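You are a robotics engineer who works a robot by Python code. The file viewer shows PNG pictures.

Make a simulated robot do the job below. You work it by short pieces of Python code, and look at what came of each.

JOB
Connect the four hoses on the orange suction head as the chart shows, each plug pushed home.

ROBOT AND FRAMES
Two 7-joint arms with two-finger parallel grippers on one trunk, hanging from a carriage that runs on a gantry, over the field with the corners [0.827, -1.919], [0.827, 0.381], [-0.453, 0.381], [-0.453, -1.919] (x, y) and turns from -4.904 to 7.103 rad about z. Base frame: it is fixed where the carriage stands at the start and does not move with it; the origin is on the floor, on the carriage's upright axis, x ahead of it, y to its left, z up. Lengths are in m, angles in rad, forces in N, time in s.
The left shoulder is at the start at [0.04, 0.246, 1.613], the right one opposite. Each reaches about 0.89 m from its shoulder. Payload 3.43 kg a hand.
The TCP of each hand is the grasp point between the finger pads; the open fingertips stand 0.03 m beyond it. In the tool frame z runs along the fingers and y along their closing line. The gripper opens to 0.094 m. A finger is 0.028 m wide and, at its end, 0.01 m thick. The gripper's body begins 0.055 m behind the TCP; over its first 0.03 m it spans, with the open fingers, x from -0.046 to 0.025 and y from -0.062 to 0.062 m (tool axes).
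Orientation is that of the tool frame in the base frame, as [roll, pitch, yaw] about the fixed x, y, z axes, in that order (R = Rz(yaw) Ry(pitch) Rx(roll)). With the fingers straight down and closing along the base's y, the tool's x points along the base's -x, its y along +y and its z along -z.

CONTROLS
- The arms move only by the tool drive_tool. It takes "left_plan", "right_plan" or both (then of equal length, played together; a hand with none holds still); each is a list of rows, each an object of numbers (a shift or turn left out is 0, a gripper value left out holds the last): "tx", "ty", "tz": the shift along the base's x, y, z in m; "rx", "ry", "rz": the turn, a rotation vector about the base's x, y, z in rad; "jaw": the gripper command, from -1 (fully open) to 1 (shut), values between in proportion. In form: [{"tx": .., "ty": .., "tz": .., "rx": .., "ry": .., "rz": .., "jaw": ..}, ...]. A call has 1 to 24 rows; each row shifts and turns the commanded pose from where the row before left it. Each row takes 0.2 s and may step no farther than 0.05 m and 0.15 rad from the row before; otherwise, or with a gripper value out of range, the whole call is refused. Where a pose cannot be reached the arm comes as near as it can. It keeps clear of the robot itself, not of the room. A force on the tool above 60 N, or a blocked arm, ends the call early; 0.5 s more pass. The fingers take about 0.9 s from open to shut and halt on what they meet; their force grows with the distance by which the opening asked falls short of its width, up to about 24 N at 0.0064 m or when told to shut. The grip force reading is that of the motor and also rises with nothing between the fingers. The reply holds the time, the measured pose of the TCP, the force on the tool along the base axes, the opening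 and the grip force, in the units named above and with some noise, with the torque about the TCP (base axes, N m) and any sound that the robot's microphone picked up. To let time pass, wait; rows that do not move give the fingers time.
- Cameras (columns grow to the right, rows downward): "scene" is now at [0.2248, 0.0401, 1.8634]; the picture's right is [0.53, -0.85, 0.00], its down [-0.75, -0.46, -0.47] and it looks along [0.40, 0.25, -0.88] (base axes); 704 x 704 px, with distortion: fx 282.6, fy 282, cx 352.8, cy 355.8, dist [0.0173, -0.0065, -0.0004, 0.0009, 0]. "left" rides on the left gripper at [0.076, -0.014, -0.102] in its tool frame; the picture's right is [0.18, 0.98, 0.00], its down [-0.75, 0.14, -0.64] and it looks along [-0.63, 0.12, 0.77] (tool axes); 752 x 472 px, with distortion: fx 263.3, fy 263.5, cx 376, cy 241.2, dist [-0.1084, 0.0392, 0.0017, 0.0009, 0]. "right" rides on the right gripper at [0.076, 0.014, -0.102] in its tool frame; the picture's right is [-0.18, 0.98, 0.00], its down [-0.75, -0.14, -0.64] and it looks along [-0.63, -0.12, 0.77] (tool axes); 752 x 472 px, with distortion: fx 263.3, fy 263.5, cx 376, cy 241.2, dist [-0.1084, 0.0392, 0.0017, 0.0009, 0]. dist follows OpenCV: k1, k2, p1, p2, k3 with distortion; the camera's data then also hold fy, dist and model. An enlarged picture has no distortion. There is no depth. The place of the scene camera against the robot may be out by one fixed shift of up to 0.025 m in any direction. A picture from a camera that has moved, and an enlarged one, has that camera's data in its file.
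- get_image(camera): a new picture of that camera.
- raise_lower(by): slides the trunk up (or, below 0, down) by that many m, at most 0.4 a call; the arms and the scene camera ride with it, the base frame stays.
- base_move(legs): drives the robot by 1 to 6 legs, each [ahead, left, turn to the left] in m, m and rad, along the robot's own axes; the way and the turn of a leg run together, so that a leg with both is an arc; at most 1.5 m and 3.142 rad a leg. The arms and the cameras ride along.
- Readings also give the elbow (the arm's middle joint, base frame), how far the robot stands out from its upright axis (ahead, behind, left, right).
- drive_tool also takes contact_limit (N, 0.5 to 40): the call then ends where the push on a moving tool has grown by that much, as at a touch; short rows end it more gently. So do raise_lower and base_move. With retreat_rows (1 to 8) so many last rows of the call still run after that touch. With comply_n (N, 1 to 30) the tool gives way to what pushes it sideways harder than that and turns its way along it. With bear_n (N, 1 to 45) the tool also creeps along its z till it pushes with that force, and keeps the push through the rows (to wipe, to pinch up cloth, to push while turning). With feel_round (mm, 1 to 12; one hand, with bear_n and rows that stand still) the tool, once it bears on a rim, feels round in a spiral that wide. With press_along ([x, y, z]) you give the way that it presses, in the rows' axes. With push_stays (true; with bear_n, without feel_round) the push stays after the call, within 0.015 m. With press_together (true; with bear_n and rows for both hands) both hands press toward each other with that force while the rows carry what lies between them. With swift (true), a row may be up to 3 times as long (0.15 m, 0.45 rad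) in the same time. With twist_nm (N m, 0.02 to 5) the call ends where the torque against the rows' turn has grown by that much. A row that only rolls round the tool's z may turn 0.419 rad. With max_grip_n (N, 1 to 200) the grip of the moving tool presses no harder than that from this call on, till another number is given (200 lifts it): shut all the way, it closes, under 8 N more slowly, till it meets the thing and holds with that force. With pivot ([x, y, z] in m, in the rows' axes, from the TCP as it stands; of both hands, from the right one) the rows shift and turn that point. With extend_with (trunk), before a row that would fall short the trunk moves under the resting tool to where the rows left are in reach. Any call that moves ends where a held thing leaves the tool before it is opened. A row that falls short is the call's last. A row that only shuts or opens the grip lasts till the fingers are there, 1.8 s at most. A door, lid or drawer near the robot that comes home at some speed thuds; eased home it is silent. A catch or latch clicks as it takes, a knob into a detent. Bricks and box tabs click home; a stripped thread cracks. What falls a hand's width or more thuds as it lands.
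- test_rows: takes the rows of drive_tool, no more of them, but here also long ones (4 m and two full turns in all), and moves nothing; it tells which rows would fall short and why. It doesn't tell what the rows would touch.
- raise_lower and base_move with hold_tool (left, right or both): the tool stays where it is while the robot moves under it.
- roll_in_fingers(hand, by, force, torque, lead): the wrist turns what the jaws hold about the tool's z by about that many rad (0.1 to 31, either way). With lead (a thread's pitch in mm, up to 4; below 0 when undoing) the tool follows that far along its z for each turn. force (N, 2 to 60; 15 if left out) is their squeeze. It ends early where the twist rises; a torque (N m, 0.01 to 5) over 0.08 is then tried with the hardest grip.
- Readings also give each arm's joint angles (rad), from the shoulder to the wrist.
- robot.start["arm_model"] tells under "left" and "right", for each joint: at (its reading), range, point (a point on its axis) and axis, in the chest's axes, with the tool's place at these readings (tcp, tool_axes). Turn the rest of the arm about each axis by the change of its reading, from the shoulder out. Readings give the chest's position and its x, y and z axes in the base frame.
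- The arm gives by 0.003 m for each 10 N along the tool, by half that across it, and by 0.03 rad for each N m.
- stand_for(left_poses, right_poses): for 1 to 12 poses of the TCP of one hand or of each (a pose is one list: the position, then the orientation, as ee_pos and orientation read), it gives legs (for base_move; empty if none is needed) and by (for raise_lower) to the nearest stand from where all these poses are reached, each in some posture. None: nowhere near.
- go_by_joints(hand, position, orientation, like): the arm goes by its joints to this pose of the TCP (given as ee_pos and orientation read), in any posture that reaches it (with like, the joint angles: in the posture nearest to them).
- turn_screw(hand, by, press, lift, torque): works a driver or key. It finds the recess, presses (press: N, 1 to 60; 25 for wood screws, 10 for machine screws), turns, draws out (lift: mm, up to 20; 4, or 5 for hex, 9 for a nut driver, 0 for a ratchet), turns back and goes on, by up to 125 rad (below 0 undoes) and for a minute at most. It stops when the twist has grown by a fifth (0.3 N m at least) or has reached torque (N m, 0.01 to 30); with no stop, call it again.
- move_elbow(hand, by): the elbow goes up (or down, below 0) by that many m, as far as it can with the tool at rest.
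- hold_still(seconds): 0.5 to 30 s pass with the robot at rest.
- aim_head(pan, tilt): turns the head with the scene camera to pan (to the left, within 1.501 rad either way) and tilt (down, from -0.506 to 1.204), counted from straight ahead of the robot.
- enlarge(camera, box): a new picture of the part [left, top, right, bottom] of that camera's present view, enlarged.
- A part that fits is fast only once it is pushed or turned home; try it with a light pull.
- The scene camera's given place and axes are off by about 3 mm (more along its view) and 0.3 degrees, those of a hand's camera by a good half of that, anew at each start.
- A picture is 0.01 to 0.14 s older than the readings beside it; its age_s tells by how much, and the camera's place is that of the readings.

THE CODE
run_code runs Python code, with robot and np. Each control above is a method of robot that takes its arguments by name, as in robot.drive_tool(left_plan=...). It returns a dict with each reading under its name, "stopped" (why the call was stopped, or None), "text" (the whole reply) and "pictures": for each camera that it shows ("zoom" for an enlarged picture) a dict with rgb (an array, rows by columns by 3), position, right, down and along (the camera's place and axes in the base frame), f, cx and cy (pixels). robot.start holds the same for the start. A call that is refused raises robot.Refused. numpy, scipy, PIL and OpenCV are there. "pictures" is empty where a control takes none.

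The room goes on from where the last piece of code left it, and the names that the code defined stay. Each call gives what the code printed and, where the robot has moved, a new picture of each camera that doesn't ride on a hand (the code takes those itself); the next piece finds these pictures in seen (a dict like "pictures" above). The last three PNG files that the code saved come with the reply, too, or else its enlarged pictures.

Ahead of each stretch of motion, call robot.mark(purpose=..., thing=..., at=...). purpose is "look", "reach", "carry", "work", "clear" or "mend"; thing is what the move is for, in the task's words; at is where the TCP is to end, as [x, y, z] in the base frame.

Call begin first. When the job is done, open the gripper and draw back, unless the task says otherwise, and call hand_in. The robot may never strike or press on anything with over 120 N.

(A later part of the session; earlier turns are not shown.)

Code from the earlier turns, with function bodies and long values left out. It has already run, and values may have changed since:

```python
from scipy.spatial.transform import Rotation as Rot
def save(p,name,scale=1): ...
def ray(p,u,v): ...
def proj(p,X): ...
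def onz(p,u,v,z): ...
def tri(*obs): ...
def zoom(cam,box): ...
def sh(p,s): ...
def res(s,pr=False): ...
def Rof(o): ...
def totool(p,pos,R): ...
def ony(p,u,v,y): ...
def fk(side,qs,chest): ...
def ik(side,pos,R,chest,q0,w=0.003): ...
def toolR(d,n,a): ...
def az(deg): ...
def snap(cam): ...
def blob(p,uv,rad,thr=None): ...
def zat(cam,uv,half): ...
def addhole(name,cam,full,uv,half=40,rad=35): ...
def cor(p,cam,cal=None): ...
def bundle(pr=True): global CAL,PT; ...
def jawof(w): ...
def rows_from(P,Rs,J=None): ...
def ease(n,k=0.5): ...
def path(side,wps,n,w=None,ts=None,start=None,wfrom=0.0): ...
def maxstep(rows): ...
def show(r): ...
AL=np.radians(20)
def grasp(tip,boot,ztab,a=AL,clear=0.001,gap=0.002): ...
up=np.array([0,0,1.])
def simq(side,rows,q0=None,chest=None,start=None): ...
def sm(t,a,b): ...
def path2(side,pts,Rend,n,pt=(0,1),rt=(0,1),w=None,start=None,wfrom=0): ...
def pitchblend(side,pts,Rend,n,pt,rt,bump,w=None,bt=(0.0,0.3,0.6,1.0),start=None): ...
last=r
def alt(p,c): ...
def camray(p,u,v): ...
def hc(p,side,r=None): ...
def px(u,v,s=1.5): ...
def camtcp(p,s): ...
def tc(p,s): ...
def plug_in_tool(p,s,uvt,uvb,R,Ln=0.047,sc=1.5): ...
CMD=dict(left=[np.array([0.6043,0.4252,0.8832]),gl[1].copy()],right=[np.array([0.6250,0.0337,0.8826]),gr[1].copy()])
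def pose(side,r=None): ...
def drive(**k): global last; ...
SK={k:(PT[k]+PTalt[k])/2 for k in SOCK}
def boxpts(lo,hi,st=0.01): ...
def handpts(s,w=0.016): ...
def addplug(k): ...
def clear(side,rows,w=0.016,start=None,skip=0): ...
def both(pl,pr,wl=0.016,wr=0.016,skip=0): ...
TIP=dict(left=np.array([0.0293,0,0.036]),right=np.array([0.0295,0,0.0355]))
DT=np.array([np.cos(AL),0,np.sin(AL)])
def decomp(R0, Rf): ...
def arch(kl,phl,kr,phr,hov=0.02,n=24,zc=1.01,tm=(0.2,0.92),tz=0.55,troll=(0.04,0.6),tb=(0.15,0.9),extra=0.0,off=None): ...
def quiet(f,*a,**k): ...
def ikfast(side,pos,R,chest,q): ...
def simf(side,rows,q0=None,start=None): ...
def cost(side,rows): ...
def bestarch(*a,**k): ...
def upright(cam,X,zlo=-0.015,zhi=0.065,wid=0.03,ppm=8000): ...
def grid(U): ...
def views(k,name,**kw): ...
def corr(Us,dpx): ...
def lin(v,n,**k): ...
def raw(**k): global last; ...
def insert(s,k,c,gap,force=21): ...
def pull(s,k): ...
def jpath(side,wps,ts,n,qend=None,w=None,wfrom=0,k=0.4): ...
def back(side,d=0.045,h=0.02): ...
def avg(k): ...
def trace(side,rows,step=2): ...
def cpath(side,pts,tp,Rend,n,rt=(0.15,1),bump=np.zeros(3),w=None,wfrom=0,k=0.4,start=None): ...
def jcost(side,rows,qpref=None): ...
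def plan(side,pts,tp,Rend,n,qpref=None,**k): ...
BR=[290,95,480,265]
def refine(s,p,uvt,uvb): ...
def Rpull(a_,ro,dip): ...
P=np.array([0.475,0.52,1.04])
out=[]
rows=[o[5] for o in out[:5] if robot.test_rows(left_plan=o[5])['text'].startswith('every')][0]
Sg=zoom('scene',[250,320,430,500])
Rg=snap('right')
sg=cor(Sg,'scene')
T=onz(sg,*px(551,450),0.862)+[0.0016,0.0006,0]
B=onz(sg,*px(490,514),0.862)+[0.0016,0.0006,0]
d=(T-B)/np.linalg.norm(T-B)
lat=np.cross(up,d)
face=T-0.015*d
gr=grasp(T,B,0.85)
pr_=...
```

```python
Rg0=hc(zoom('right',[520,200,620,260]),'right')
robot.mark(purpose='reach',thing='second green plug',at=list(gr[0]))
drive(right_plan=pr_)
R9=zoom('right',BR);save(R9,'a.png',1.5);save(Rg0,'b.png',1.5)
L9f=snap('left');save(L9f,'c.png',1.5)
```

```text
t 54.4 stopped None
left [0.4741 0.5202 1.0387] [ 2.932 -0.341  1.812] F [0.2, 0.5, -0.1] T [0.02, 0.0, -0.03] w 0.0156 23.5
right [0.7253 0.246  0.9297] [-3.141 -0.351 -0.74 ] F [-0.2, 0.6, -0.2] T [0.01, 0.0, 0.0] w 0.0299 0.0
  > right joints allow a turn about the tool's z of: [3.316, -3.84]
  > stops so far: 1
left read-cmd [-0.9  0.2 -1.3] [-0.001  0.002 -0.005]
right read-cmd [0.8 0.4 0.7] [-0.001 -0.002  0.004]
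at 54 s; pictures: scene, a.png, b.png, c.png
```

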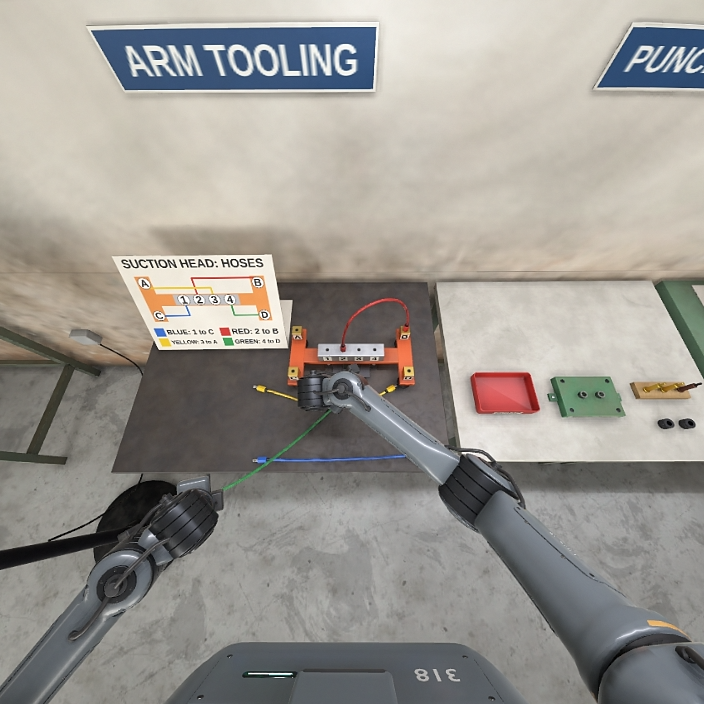

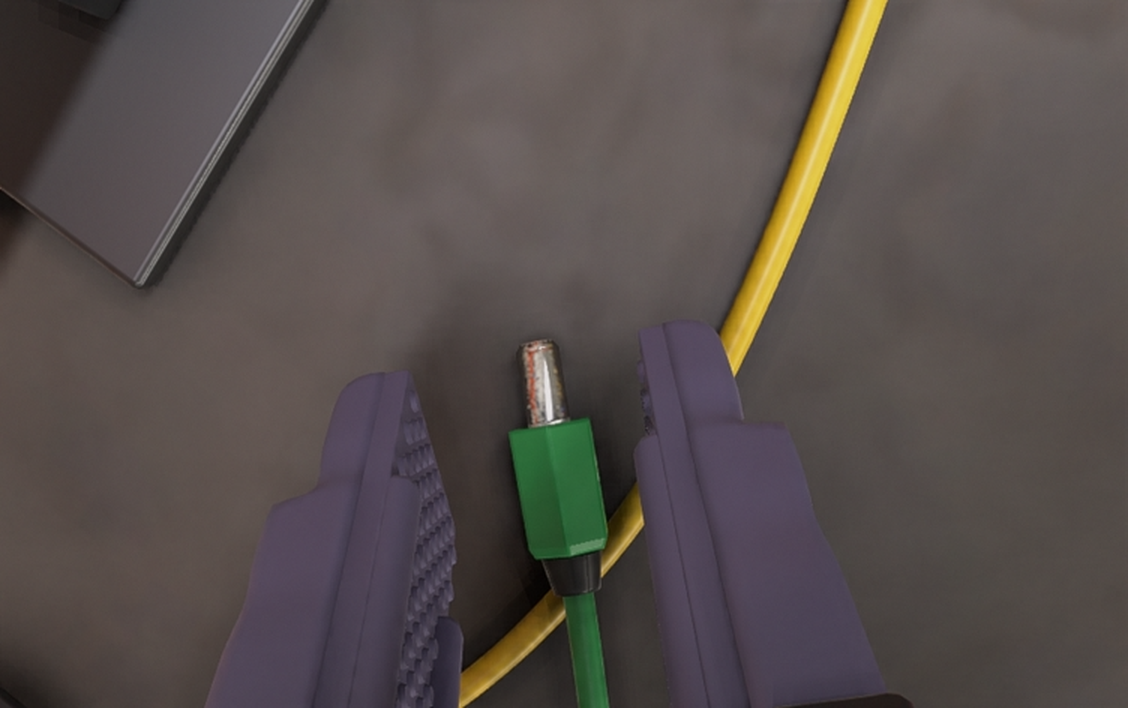

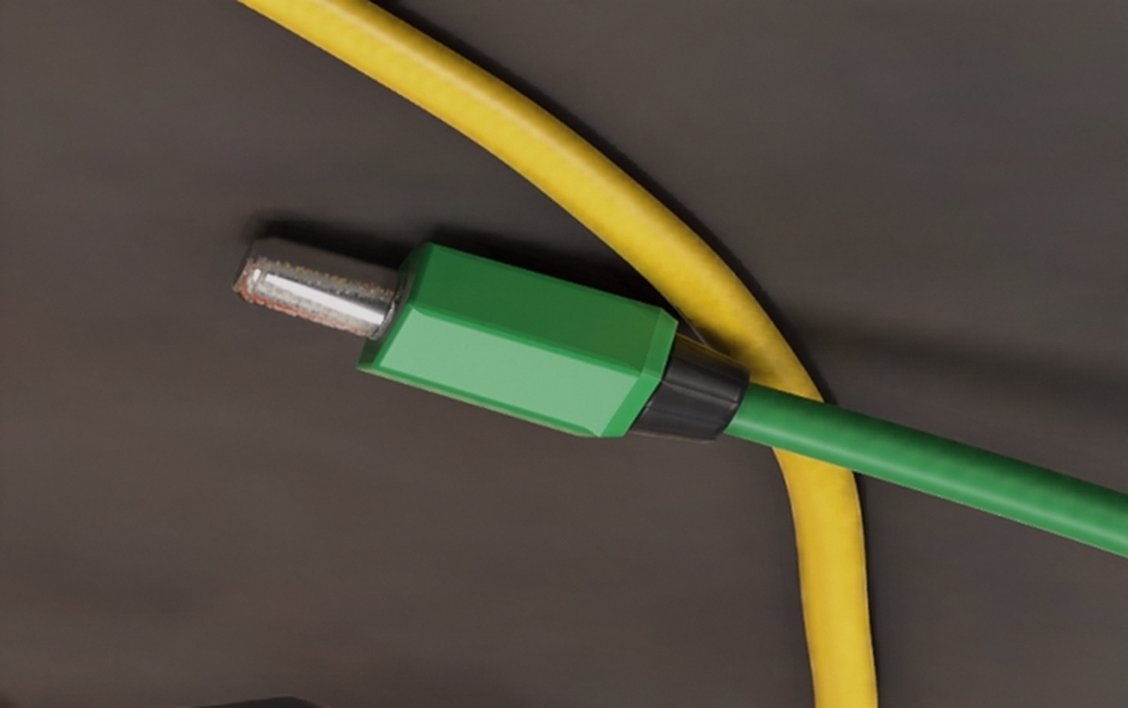

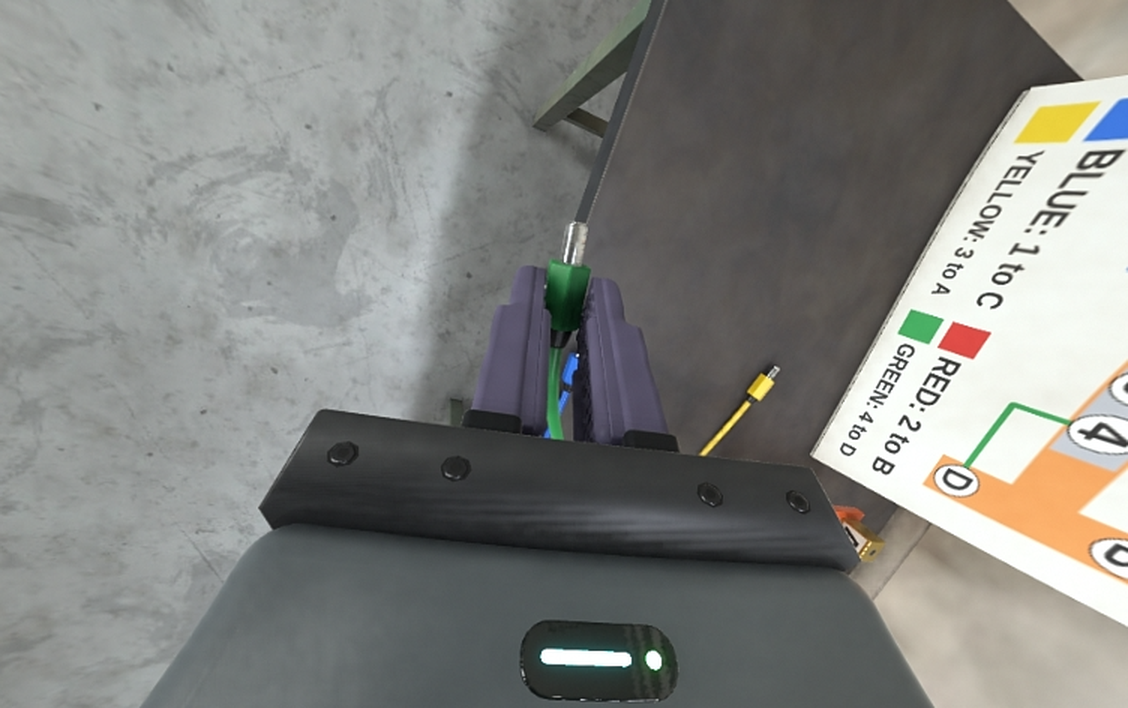

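```python
q9=hc(R9,'right')
T,e1=tri((q9,*px(537,344)),(Rg0,*px(247,266)));B,e2=tri((q9,*px(579,591)),(Rg0,*px(731,406)))
print(T,e1,B,e2,np.linalg.norm(T-B),np.degrees(np.arcsin((B-T)[2]/np.linalg.norm(T-B))))
d=T-B;d[2]=0;d/=np.linalg.norm(d);lat=np.cross(up,d);face=T-0.015*d
for uv in[(470,685),(555,610),(625,530),(735,345),(800,195)]:
    Y=onz(q9,*px(*uv),0.8535);print('yellow s,lat',round((Y-face)@d,3),round((Y-face)@lat,3))
```

```text
[0.7402 0.2336 0.8524] [0.0007, 0.0007] [0.7055 0.2647 0.8594] [0.0007, 0.0007] 0.047102490313673535 8.52313728006011
yellow s,lat -0.051 0.026
yellow s,lat -0.038 0.006
yellow s,lat -0.023 -0.011
yellow s,lat 0.008 -0.036
yellow s,lat 0.031 -0.05
at 54 s; pictures: none, as the robot has not moved
```

```python
Rg_=toolR(d,up,np.radians(14))
T2=onz(q9,*px(537,344),0.8555)
c=T2-d*(0.015+0.0025+0.028*np.cos(np.radians(14)));c[2]=0.8505
g=c-Rg_@np.array([-0.014,0,0.03]);print(g)
rows=path2('right',[g+0.029*d],Rg_,6)+lin(-0.029*d,4)
robot.mark(purpose='reach',thing='second green plug',at=list(g))
drive(right_plan=rows)
R10=zoom('right',BR);save(R10,'a.png',1.5)
```

```text
[0.7111 0.2592 0.883 ]
t 56.6 stopped None
left [0.4739 0.5201 1.0386] [ 2.932 -0.341  1.812] F [0.5, -0.8, -0.5] T [0.02, 0.02, -0.02] w 0.0156 23.9
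right [0.7121 0.2594 0.8834] [ 3.141 -0.244 -0.732] F [0.4, 0.1, 1.1] T [0.0, -0.01, 0.02] w 0.0299 0.1
  > right joints allow a turn about the tool's z of: [2.094, -3.665]
  > stops so far: 1
left read-cmd [-1.1  0.1 -1.4] [-0.001  0.002 -0.005]
right read-cmd [1.  0.2 0.4] [-0.     0.001 -0.001]
at 57 s; pictures: scene, a.png
```

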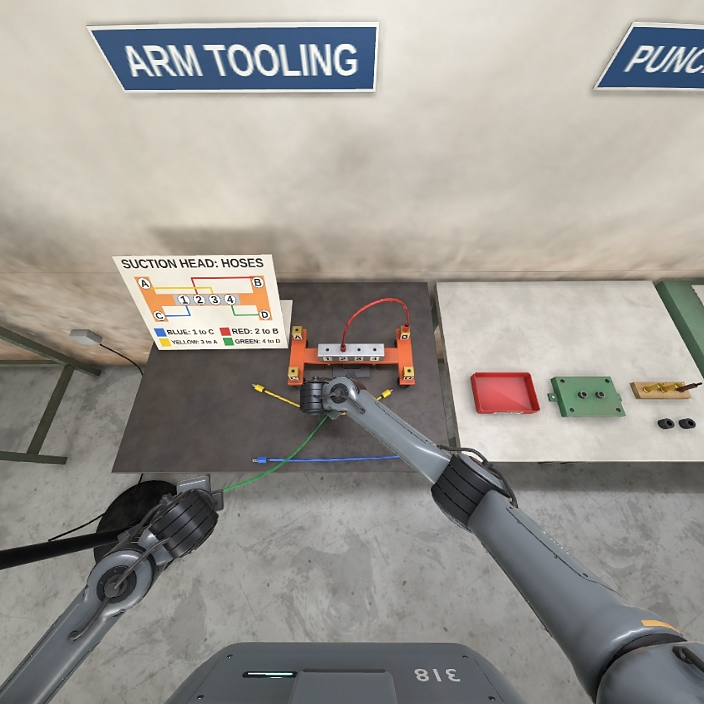

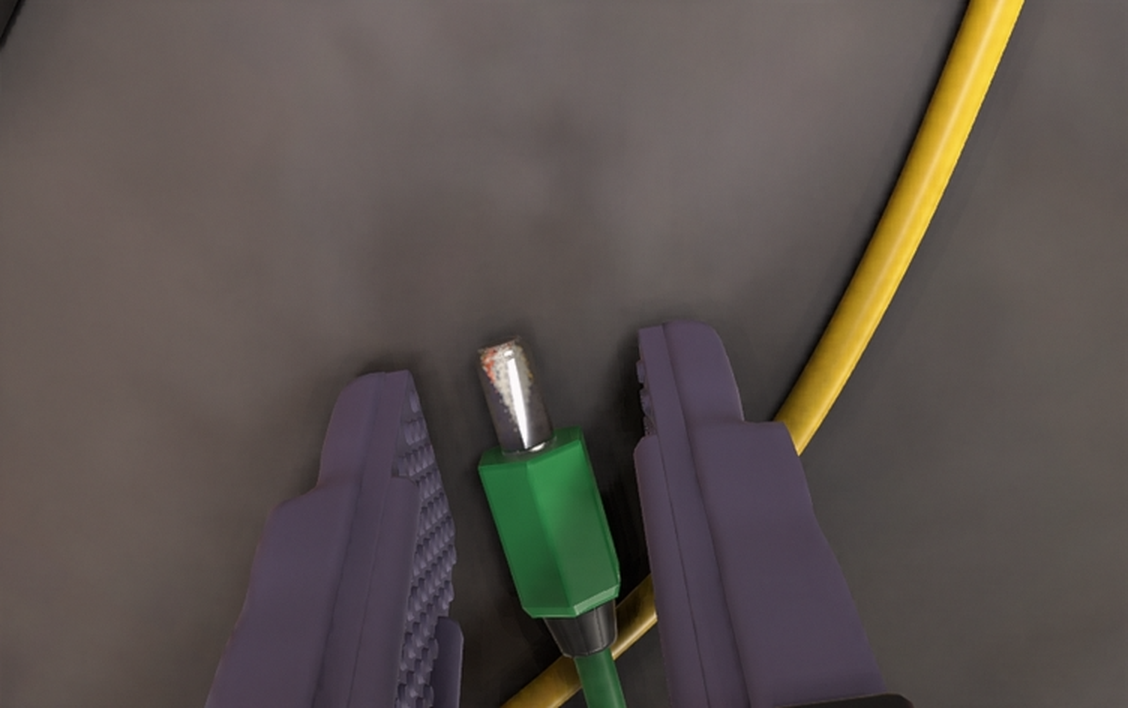

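```python
P=pose('left')[0]+np.array([0.055,-0.045,-0.015])
rows=cpath('left',[P],[1],Rpull(105,0.25,0.2),6,rt=(0,1))
print(np.round(simf('left',rows)[0][-1],2),robot.test_rows(left_plan=rows)['text'])
robot.mark(purpose='carry',thing='green hose',at=list(P))
drive(left_plan=rows)
R10=zoom('right',BR);save(R10,'a.png',1.5)
```

```text
[-0.56  0.46 -0.21  2.39 -0.14 -1.64 -0.66] every row is in reach
t 58.4 stopped None
left [0.5285 0.4761 1.0246] [ 2.889 -0.139  1.914] F [-0.3, 0.0, -0.6] T [0.0, -0.01, -0.03] w 0.0156 23.8
right [0.7126 0.2593 0.8834] [ 3.141 -0.244 -0.732] F [-0.4, 0.8, 0.6] T [0.01, 0.01, 0.04] w 0.0299 0.0
  > left joints allow a turn about the tool's z of: [2.618, -4.014]
  > stops so far: 1
left read-cmd [-1.5  1.1 -0.4] [ 0.002 -0.005 -0.005]
right read-cmd [1.5 0.1 0.4] [-0.     0.001 -0.001]
at 59 s; pictures: scene, a.png
```

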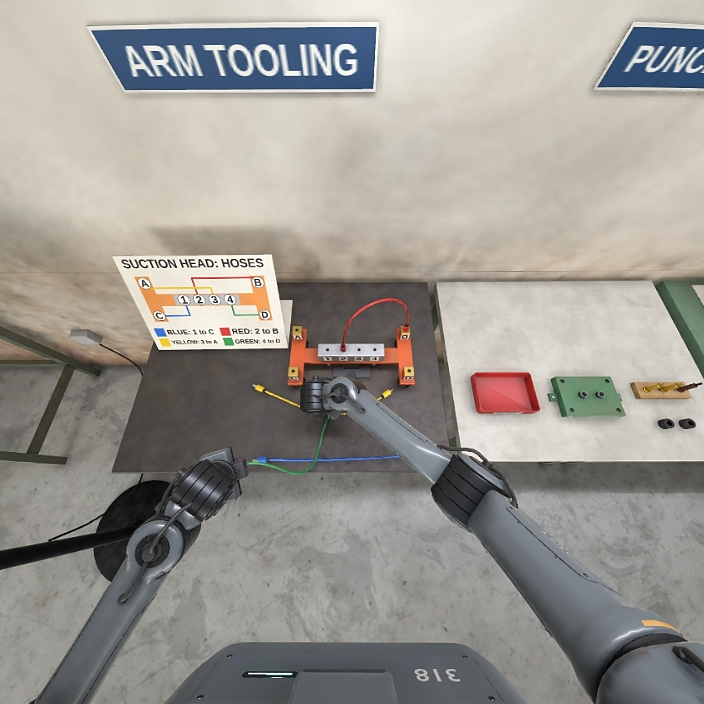

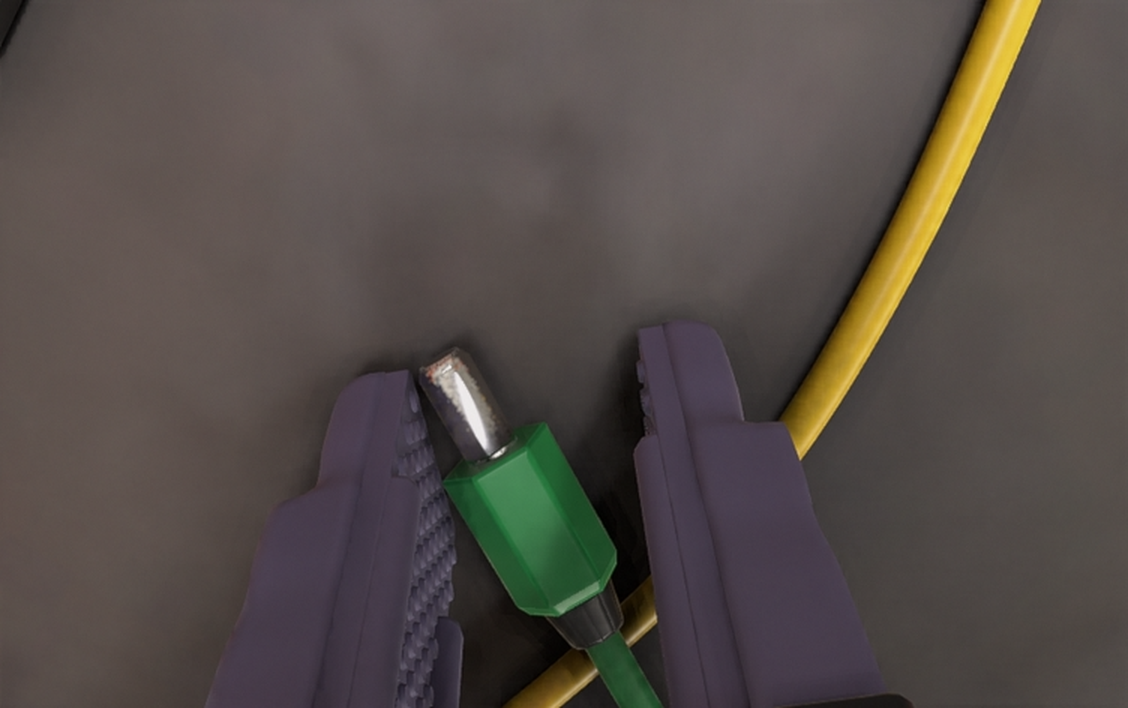

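```python
q=hc(R10,'right')
for zt,zb in((0.856,0.8625),(0.858,0.860)):
    T=onz(q,*px(438,360),zt);B=onz(q,*px(603,636),zb);print(T,B,np.linalg.norm(T-B))
T=onz(q,*px(438,360),0.857);B=onz(q,*px(603,636),0.861)
d=T-B;d[2]=0;d/=np.linalg.norm(d);lat=np.cross(up,d);face=T-0.015*d;print('az',np.degrees(np.arctan2(d[1],d[0])))
for uv in[(525,700),(575,665),(640,605),(795,435),(850,340)]:
    Y=onz(q,*px(*uv),0.8535);print('yellow s,lat',round((Y-face)@d,3),round((Y-face)@lat,3))
p,R=pose('right')
for x in(-0.014,0.014):
    for y in(-0.025,-0.015,0.015,0.025):
        C=p+R@[x,y,0.03];print('corner',x,y,round((C-face)@d,3),round((C-face)@lat,3))
save(zoom('scene',[270,360,410,500]),'a.png',1.5)
```

```text
[0.7349 0.2539 0.856 ] [0.692  0.2701 0.8625] 0.04629307383041191
[0.735  0.2533 0.858 ] [0.6911 0.271  0.86  ] 0.04729813081029993
az -21.448511312854222
yellow s,lat -0.039 0.019
yellow s,lat -0.038 0.008
yellow s,lat -0.033 -0.006
yellow s,lat -0.02 -0.038
yellow s,lat -0.012 -0.05
corner -0.014 -0.025 -0.006 0.022
corner -0.014 -0.015 -0.01 0.013
corner -0.014 0.015 -0.02 -0.015
corner -0.014 0.025 -0.024 -0.025
corner 0.014 -0.025 0.019 0.013
corner 0.014 -0.015 0.016 0.003
corner 0.014 0.015 0.005 -0.025
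corner 0.014 0.025 0.002 -0.034
at 59 s; pictures: a.png
```

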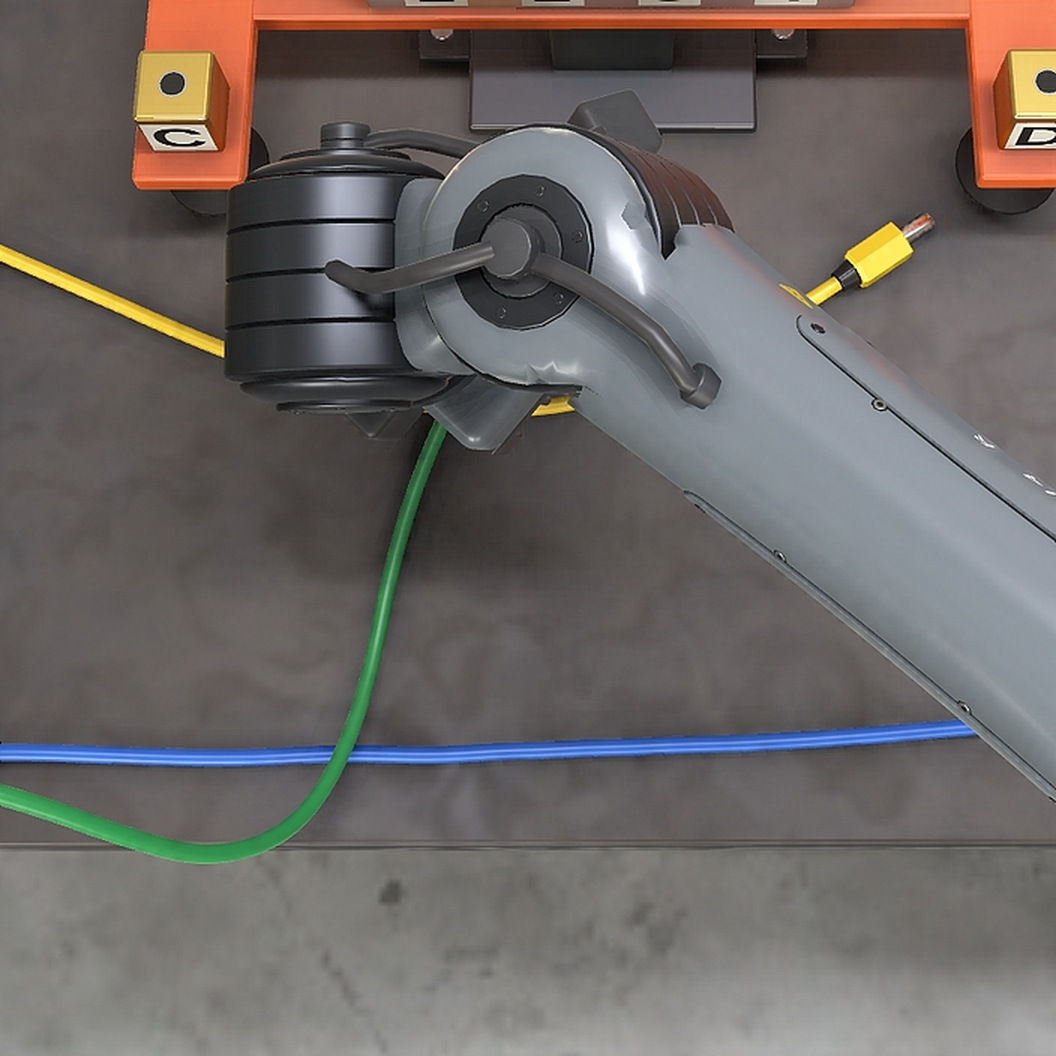

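```python
a_=np.radians(17);Rg_=toolR(d,up,a_)
c=T-d*(0.015+0.003+0.028*np.cos(a_));c[2]=0.8505
g=c-Rg_@np.array([-0.014,0,0.03]);print(g,g-pose('right')[0])
rows=path2('right',[g],Rg_,5,pt=(0.1,1),rt=(0,0.85))
print(robot.test_rows(right_plan=rows)['text']);clear('right',rows,0.03)
robot.mark(purpose='reach',thing='second green plug',at=list(g))
drive(right_plan=rows)
R11=zoom('right',BR);save(R11,'a.png',1.5)
```

```text
[0.6975 0.2683 0.8833] [-0.0136  0.0091  0.0003]
every row is in reach
right [((0.0, 1), ('finger', 'table'))]
t 60.1 stopped None
left [0.5287 0.476  1.0246] [ 2.891 -0.139  1.914] F [0.0, -0.3, -0.4] T [0.03, -0.05, -0.02] w 0.0156 23.9
right [0.6974 0.2683 0.8837] [-3.141 -0.292 -0.372] F [0.6, -0.3, 0.0] T [-0.02, 0.01, -0.01] w 0.0299 0.2
  > right joints allow a turn about the tool's z of: [2.793, -3.491]
  > stops so far: 1
left read-cmd [-1.3  1.  -0.4] [ 0.002 -0.003 -0.005]
right read-cmd [-0.1  0.   0.4] [0.002 0.004 0.003]
at 60 s; pictures: scene, a.png
```

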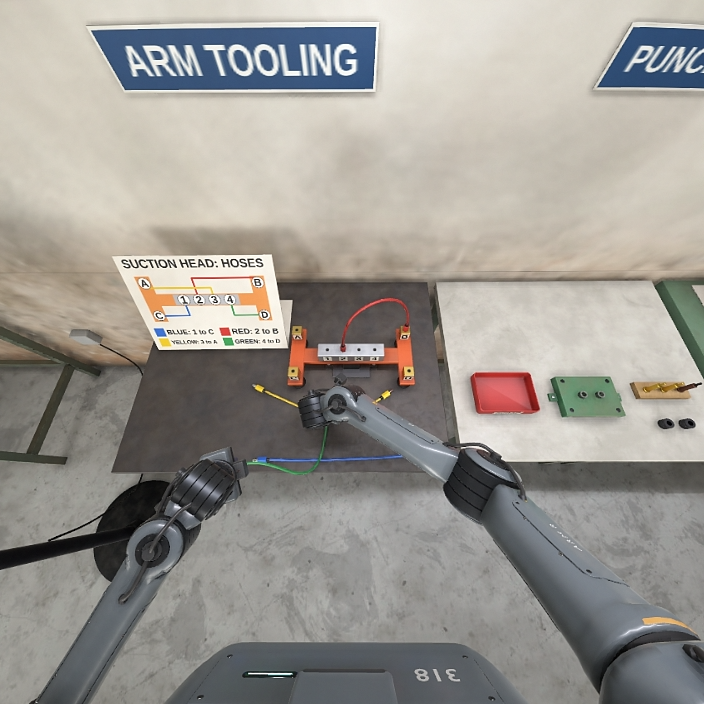

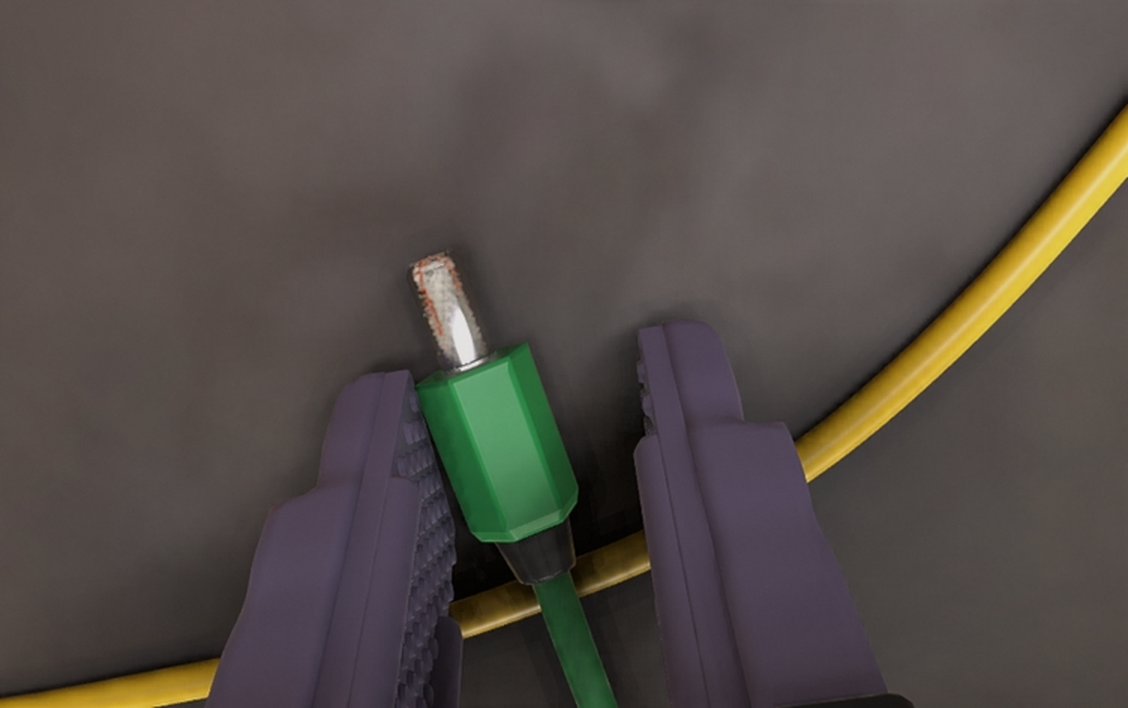

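```python
q=hc(R11,'right')
for zt,zb in((0.856,0.8625),(0.858,0.860)):
    T=onz(q,*px(431,260),zt);B=onz(q,*px(550,574),zb);print(T,B,np.linalg.norm(T-B))
T=onz(q,*px(431,260),0.857);B=onz(q,*px(550,574),0.861)
d=T-B;d[2]=0;d/=np.linalg.norm(d);lat=np.cross(up,d);face=T-0.015*d;print('az',np.degrees(np.arctan2(d[1],d[0])))
for uv in[(215,680),(465,617),(520,600),(640,555),(810,455)]:
    Y=onz(q,*px(*uv),0.8535);print('yellow s,lat',round((Y-face)@d,3),round((Y-face)@lat,3))
p,R=pose('right')
for x in(-0.014,0.014):
    for y in(-0.025,-0.015,0.015,0.025):
        C=p+R@[x,y,0.03];print('corner',x,y,round((C-face)@d,4),round((C-face)@lat,3))
```

```text
[0.7345 0.2648 0.856 ] [0.6896 0.2729 0.8625] 0.04608224511427042
[0.7345 0.2645 0.858 ] [0.6888 0.2735 0.86  ] 0.04659762296232027
az -10.734366953914718
yellow s,lat -0.033 0.059
yellow s,lat -0.036 0.016
yellow s,lat -0.036 0.007
yellow s,lat -0.036 -0.013
yellow s,lat -0.029 -0.041
corner -0.014 -0.025 -0.0218 0.022
corner -0.014 -0.015 -0.0237 0.012
corner -0.014 0.015 -0.0293 -0.017
corner -0.014 0.025 -0.0311 -0.027
corner 0.014 -0.025 0.0045 0.017
corner 0.014 -0.015 0.0026 0.007
corner 0.014 0.015 -0.003 -0.022
corner 0.014 0.025 -0.0048 -0.032
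at 60 s; pictures: none, as the robot has not moved
```

```python
Rg_=toolR(d,up,a_)
c=T-d*(0.015+0.003+0.028*np.cos(a_));c[2]=0.8505
g=c-Rg_@np.array([-0.014,0,0.03]);print(g,g-pose('right')[0])
rows=path2('right',[g],Rg_,3)+[dict(jaw=1)]
robot.mark(purpose='reach',thing='second green plug',at=list(g))
drive(right_plan=rows)
R12=zoom('right',BR);save(R12,'a.png',1.5)
```

```text
[0.695  0.2721 0.8833] [-0.0025  0.0038  0.    ]
t 62.0 stopped None
left [0.5288 0.4759 1.0245] [ 2.891 -0.139  1.914] F [-1.0, -0.4, -0.7] T [0.01, -0.01, 0.02] w 0.0156 24.0
right [0.695  0.2718 0.8847] [ 3.139 -0.296 -0.187] F [0.6, 0.9, 0.8] T [0.02, -0.02, 0.03] w 0.0154 23.9
  > right joints allow a turn about the tool's z of: [2.967, -3.316]
  > stops so far: 1
left read-cmd [-1.2  0.9 -0.5] [ 0.002 -0.003 -0.005]
right read-cmd [-0.  -0.3  1.4] [-0.002  0.001 -0.   ]
at 62 s; pictures: scene, a.png
```

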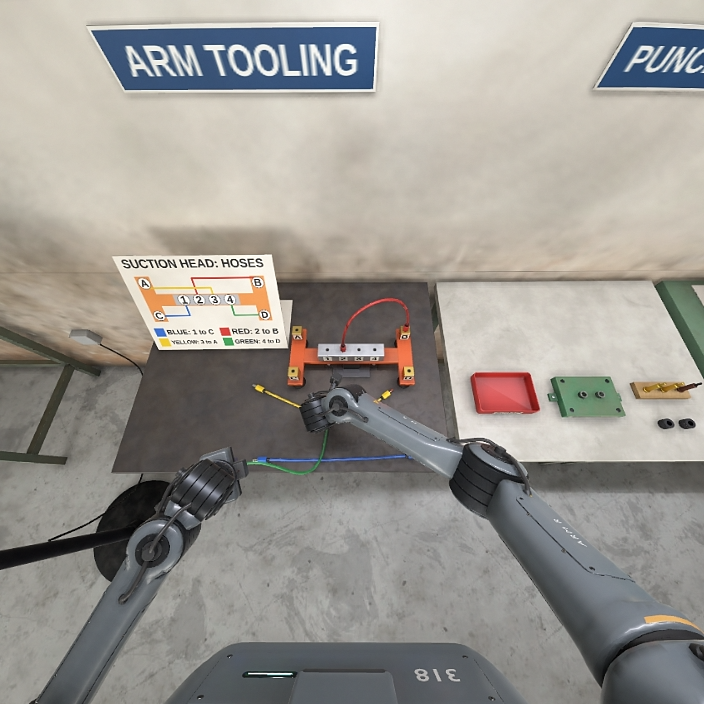

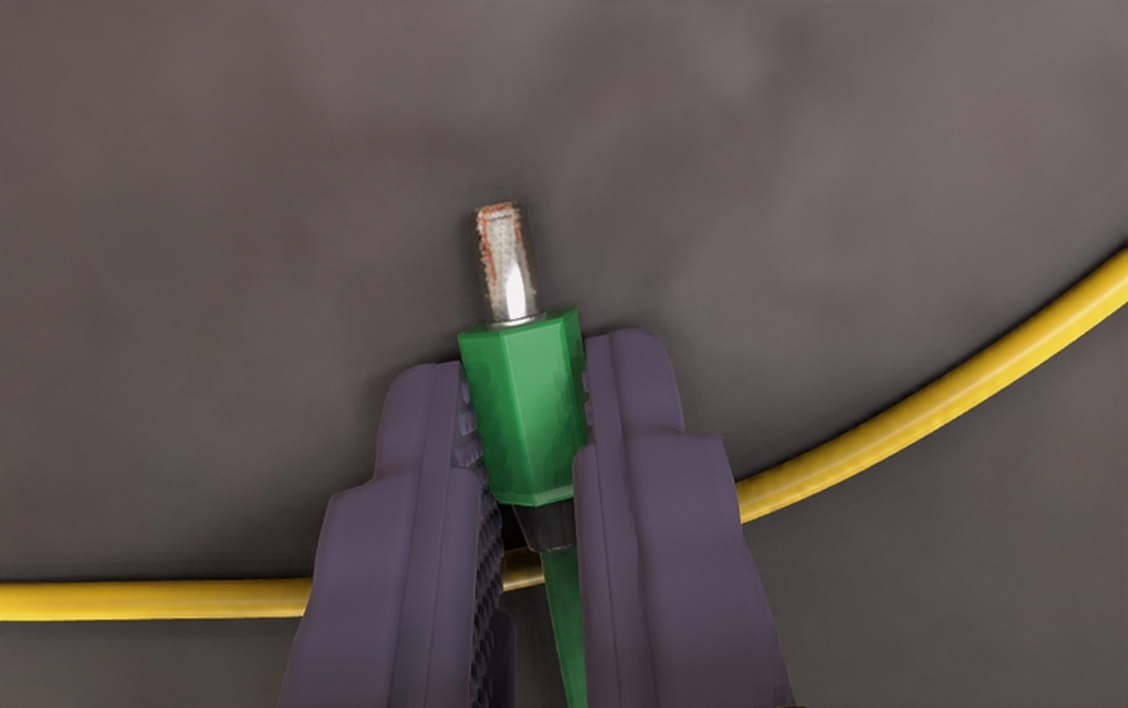

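```python
p,R=pose('right');TIP['right']=R.T@(onz(hc(R12,'right'),*px(497,207),0.857)-p);print(TIP['right']);TIP['right'][1]=0
print(last['left_joint angles'],last['right_joint angles'])
def arch2(kl,phl,kr,phr,prm,hov=0.02,n=24,zc=1.01,tm=(0.1,0.92),tz=0.45,tc_=(0.05,0.9),bulge=0.0):
    t=np.linspace(0,1,n+1);out={};s0={s:pose(s) for s in CMD}
    Rf=dict(left=toolR([0,0,-1],az(phl),AL),right=toolR([0,0,-1],az(phr),AL))
    bf=dict(left=SK[kl]+up*(hov+0.047),right=SK[kr]+up*(hov+0.047))
    BT={s:TIP[s]-0.047*DT for s in CMD};b0={s:s0[s][0]+s0[s][1]@BT[s] for s in CMD}
    u=sm(t,*tc_);v0=b0['left']-b0['right'];v1=bf['left']-bf['right']
    c0,c1=np.linalg.norm(v0[:2]),np.linalg.norm(v1[:2]);a0,a1=np.arctan2(v0[1],v0[0]),np.arctan2(v1[1],v1[0])
    c=c0+(c1-c0)*(0.2*u+0.8*u**2)+bulge*np.sin(np.pi*u);an=a0+(a1-a0)*u
    m0=(b0['left']+b0['right'])/2;m1=(bf['left']+bf['right'])/2;m=m0+(m1-m0)*sm(t,*tm)[:,None]
    v=np.stack([c*np.cos(an),c*np.sin(an),0*c],1);Bs={};Ds={}
    for s,sg in(('left',1),('right',-1)):
        R0=s0[s][1];d0=R0@DT;ax=np.cross(d0,-up);th=np.arctan2(np.linalg.norm(ax),d0@-up);ax/=np.linalg.norm(ax)
        yaw=(a1+(0 if sg>0 else np.pi)-np.arctan2(d0[1],d0[0])+np.pi)%(2*np.pi)-np.pi
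        G=lambda y,x:Rot.from_rotvec(up*yaw*y).as_matrix()@Rot.from_rotvec(ax*th*x).as_matrix()
        roll=Rot.from_matrix(G(1,1).T@Rf[s]@R0.T).as_rotvec()@d0
        k=prm[s];uy,ub,ur=sm(t,k[0],k[1]),sm(t,k[2],k[3]),sm(t,k[4],k[5])
        Rs=[G(y,x)@Rot.from_rotvec(d0*(roll*r+k[6]*np.sin(np.pi*r))).as_matrix()@R0 for y,x,r in zip(uy,ub,ur)]
        B=m+sg*v/2;zt=max(zc+0.047,bf[s][2],b0[s][2])
        B[:,2]=b0[s][2]+(zt-b0[s][2])*sm(t,0,tz)+(bf[s][2]-zt)*sm(t,0.75,1)
        out[s]=rows_from(np.array([b-R@BT[s] for b,R in zip(B,Rs)]),Rs);Bs[s]=B;Ds[s]=np.array([R@DT for R in Rs])
    return out,Bs,Ds
def optarch(*a,iters=120,qp=None,**k):
    rng=np.random.default_rng(1);lo=np.array([0.04,0.5,0.04,0.6,0.04,0.4,-0.5]);hi=np.array([0.35,0.95,0.35,0.95,0.4,0.95,0.5])
    best={s:(1e9,np.array([0.05,0.9,0.15,0.9,0.05,0.7,0])) for s in CMD}
    for i in range(iters):
        prm={s:(best[s][1] if i==0 else rng.uniform(lo,hi) if i<40 else np.clip(best[s][1]+rng.normal(0,0.05,7),lo,hi)) for s in CMD}
        o,_,_=arch2(*a,prm,**k)
        for s in CMD:
            c=jcost(s,o[s],None if qp is None else qp[s])+0.2*prm[s][6]**2
            if c<best[s][0]: best[s]=(c,prm[s])
    print(best);o,Bs,Ds=arch2(*a,{s:best[s][1] for s in CMD},**k)
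    for s in CMD: print(np.round(simf(s,o[s])[0][::4],2))
    for i in range(0,len(Bs['left']),3): print(np.round(Bs['left'][i],2),np.round(Ds['left'][i],1),np.round(Bs['right'][i],2),np.round(Ds['right'][i],1),round(np.linalg.norm(Bs['left'][i]-Bs['right'][i]),3))
    return o['left'],o['right']
pl,pr_=optarch('p4',160,'D',-166,bulge=0.03)
both(pl,pr_,skip=1)
```

```text
[ 0.0312 -0.0002  0.037 ]
[-0.564, 0.469, -0.209, 2.388, -0.143, -1.634, -0.649] [0.588, 0.016, -1.243, 1.14, -0.763, -1.178, -1.028]
{'left': (np.float64(0.30710663474716604), array([0.1431, 0.8916, 0.1376, 0.95  , 0.1064, 0.8435, 0.0894])), 'right': (np.float64(6.819421695249745), array([0.0413, 0.9459, 0.192 , 0.95  , 0.04  , 0.422 , 0.1171]))}
[[-0.56  0.47 -0.21  2.39 -0.14 -1.63 -0.65]
 [-0.52  0.47 -0.21  2.41 -0.14 -1.63 -0.64]
 [-0.49  0.49 -0.22  2.39 -0.12 -1.26 -0.59]
 [-0.37  0.38 -0.33  2.19  0.01 -0.78 -0.57]
 [-0.21  0.08 -0.44  1.86  0.14 -0.41 -0.48]
 [-0.09 -0.2  -0.46  1.56  0.24 -0.27 -0.36]
 [-0.03 -0.25 -0.42  1.45  0.16 -0.27 -0.24]]
[[ 0.59  0.02 -1.24  1.14 -0.76 -1.18 -1.03]
 [ 0.49  0.28 -1.13  1.6  -0.7  -1.15 -0.84]
 [ 0.27  0.53 -0.82  1.99 -0.68 -1.04 -0.49]
 [ 0.07  0.54 -0.44  2.12 -0.9  -0.96  0.06]
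 [-0.17  0.49 -0.27  2.11 -0.56 -0.76  0.19]
 [-0.29  0.31 -0.23  2.   -0.16 -0.51  0.13]
 [-0.31  0.19 -0.23  1.87 -0.   -0.31  0.11]]
[0.54 0.47 1.  ] [-0.3  0.9 -0.2] [0.69 0.27 0.86] [ 1.  -0.2 -0.1] 0.284
[0.55 0.47 1.02] [-0.3  0.9 -0.2] [0.69 0.26 0.91] [ 1.  -0.3 -0.1] 0.271
[0.59 0.45 1.03] [-0.2  0.9 -0.3] [0.69 0.22 0.97] [ 0.8 -0.5 -0.1] 0.26
[0.65 0.41 1.05] [-0.   0.9 -0.5] [0.7  0.17 1.03] [ 0.6 -0.7 -0.3] 0.249
[0.71 0.35 1.06] [ 0.1  0.7 -0.7] [0.71 0.12 1.06] [ 0.3 -0.8 -0.6] 0.23
[0.77 0.28 1.06] [ 0.2  0.5 -0.9] [0.72 0.09 1.06] [ 0.  -0.6 -0.8] 0.195
[0.81 0.21 1.06] [ 0.1  0.2 -1. ] [0.75 0.07 1.06] [-0.1 -0.3 -0.9] 0.154
[0.84 0.16 1.04] [ 0.   0.1 -1. ] [0.77 0.06 1.04] [-0.  -0.1 -1. ] 0.118
[0.85 0.14 1.03] [-0. -0. -1.] [0.78 0.05 1.03] [-0. -0. -1.] 0.113
left [((0.014, 19), ('finger', 'plugp2'))]
right [((0.0253, 2), ('finger', 'table'))]
hand-hand [0.088 0.101 0.119 0.142 0.163 0.175 0.188 0.199 0.21  0.205 0.194 0.18
 0.164 0.147 0.129 0.11  0.091 0.073 0.058 0.047 0.04  0.036 0.036 0.036]
(np.float64(0.031331576101484376), np.float64(0.15422815955387448))
every row is in reach
at 62 s; pictures: scene
```

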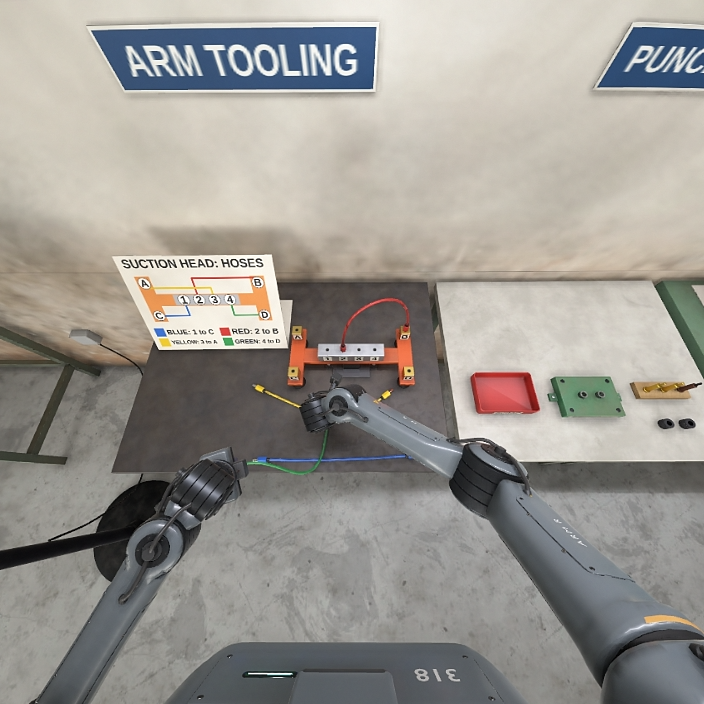

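```python
def sm(t,a,b):
    x=np.clip((t-a)/(b-a),0,1);e=0.12;v=1/(1-e)
    return np.where(x<e,v*x*x/(2*e),np.where(x>1-e,1-v*(1-x)**2/(2*e),v*(x-e/2)))
pl,pr_=optarch('p4',160,'D',-166,bulge=0.085,tm=(0.15,0.92),tc_=(0.03,0.95),iters=160)
both(pl,pr_,skip=1)
```

```text
{'left': (np.float64(0.5212297713283806), array([0.0685, 0.9254, 0.0901, 0.8721, 0.0654, 0.6691, 0.1104])), 'right': (np.float64(14.720585054987858), array([0.1257, 0.9439, 0.3153, 0.95  , 0.04  , 0.4   , 0.0859]))}
[[-0.56  0.47 -0.21  2.39 -0.14 -1.63 -0.65]
 [-0.67  0.59 -0.14  2.46 -0.13 -1.44 -0.57]
 [-0.72  0.7  -0.2   2.39  0.15 -0.84 -0.55]
 [-0.51  0.38 -0.37  2.14  0.32 -0.41 -0.55]
 [-0.27 -0.03 -0.48  1.81  0.47 -0.19 -0.46]
 [-0.06 -0.16 -0.47  1.58  0.23 -0.34 -0.2 ]
 [-0.01 -0.2  -0.48  1.44  0.2  -0.28 -0.18]]
[[ 0.59  0.02 -1.24  1.14 -0.76 -1.18 -1.03]
 [ 0.51  0.3  -1.14  1.61 -0.75 -1.06 -0.93]
 [ 0.38  0.67 -1.11  2.04 -0.28 -1.05 -0.8 ]
 [ 0.14  0.67 -0.57  2.15 -0.85 -0.99 -0.02]
 [-0.09  0.66 -0.35  2.14 -0.63 -0.79  0.27]
 [-0.26  0.44 -0.3   2.02 -0.1  -0.55  0.21]
 [-0.28  0.29 -0.33  1.87  0.09 -0.31  0.19]]
[0.54 0.47 1.  ] [-0.3  0.9 -0.2] [0.69 0.27 0.86] [ 1.  -0.2 -0.1] 0.284
[0.54 0.48 1.02] [-0.2  0.9 -0.2] [0.69 0.26 0.91] [ 1.  -0.2 -0.1] 0.278
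[0.57 0.48 1.03] [-0.1  0.9 -0.4] [0.69 0.22 0.97] [ 0.9 -0.4 -0.1] 0.292
[0.64 0.44 1.05] [ 0.   0.8 -0.6] [0.7  0.15 1.03] [ 0.7 -0.7 -0.1] 0.299
[0.7  0.39 1.06] [ 0.1  0.6 -0.8] [0.7  0.1  1.06] [ 0.4 -0.8 -0.4] 0.288
[0.76 0.32 1.06] [ 0.1  0.4 -0.9] [0.72 0.07 1.06] [ 0.1 -0.7 -0.7] 0.254
[0.81 0.24 1.06] [ 0.1  0.1 -1. ] [0.74 0.06 1.06] [-0.1 -0.4 -0.9] 0.197
[0.84 0.16 1.04] [-0. -0. -1.] [0.77 0.05 1.04] [-0.1 -0.1 -1. ] 0.129
[0.85 0.14 1.03] [-0. -0. -1.] [0.78 0.05 1.03] [-0. -0. -1.] 0.113
left [((0.005, 19), ('finger', 'plugp2'))]
right [((0.0264, 2), ('finger', 'table'))]
hand-hand [0.088 0.104 0.141 0.179 0.198 0.215 0.227 0.234 0.241 0.245 0.239 0.226
 0.207 0.183 0.159 0.141 0.124 0.108 0.09  0.069 0.049 0.039 0.036 0.036]
(np.float64(0.033540836294777526), np.float64(0.1617876061991699))
every row is in reach
at 62 s; pictures: scene
```

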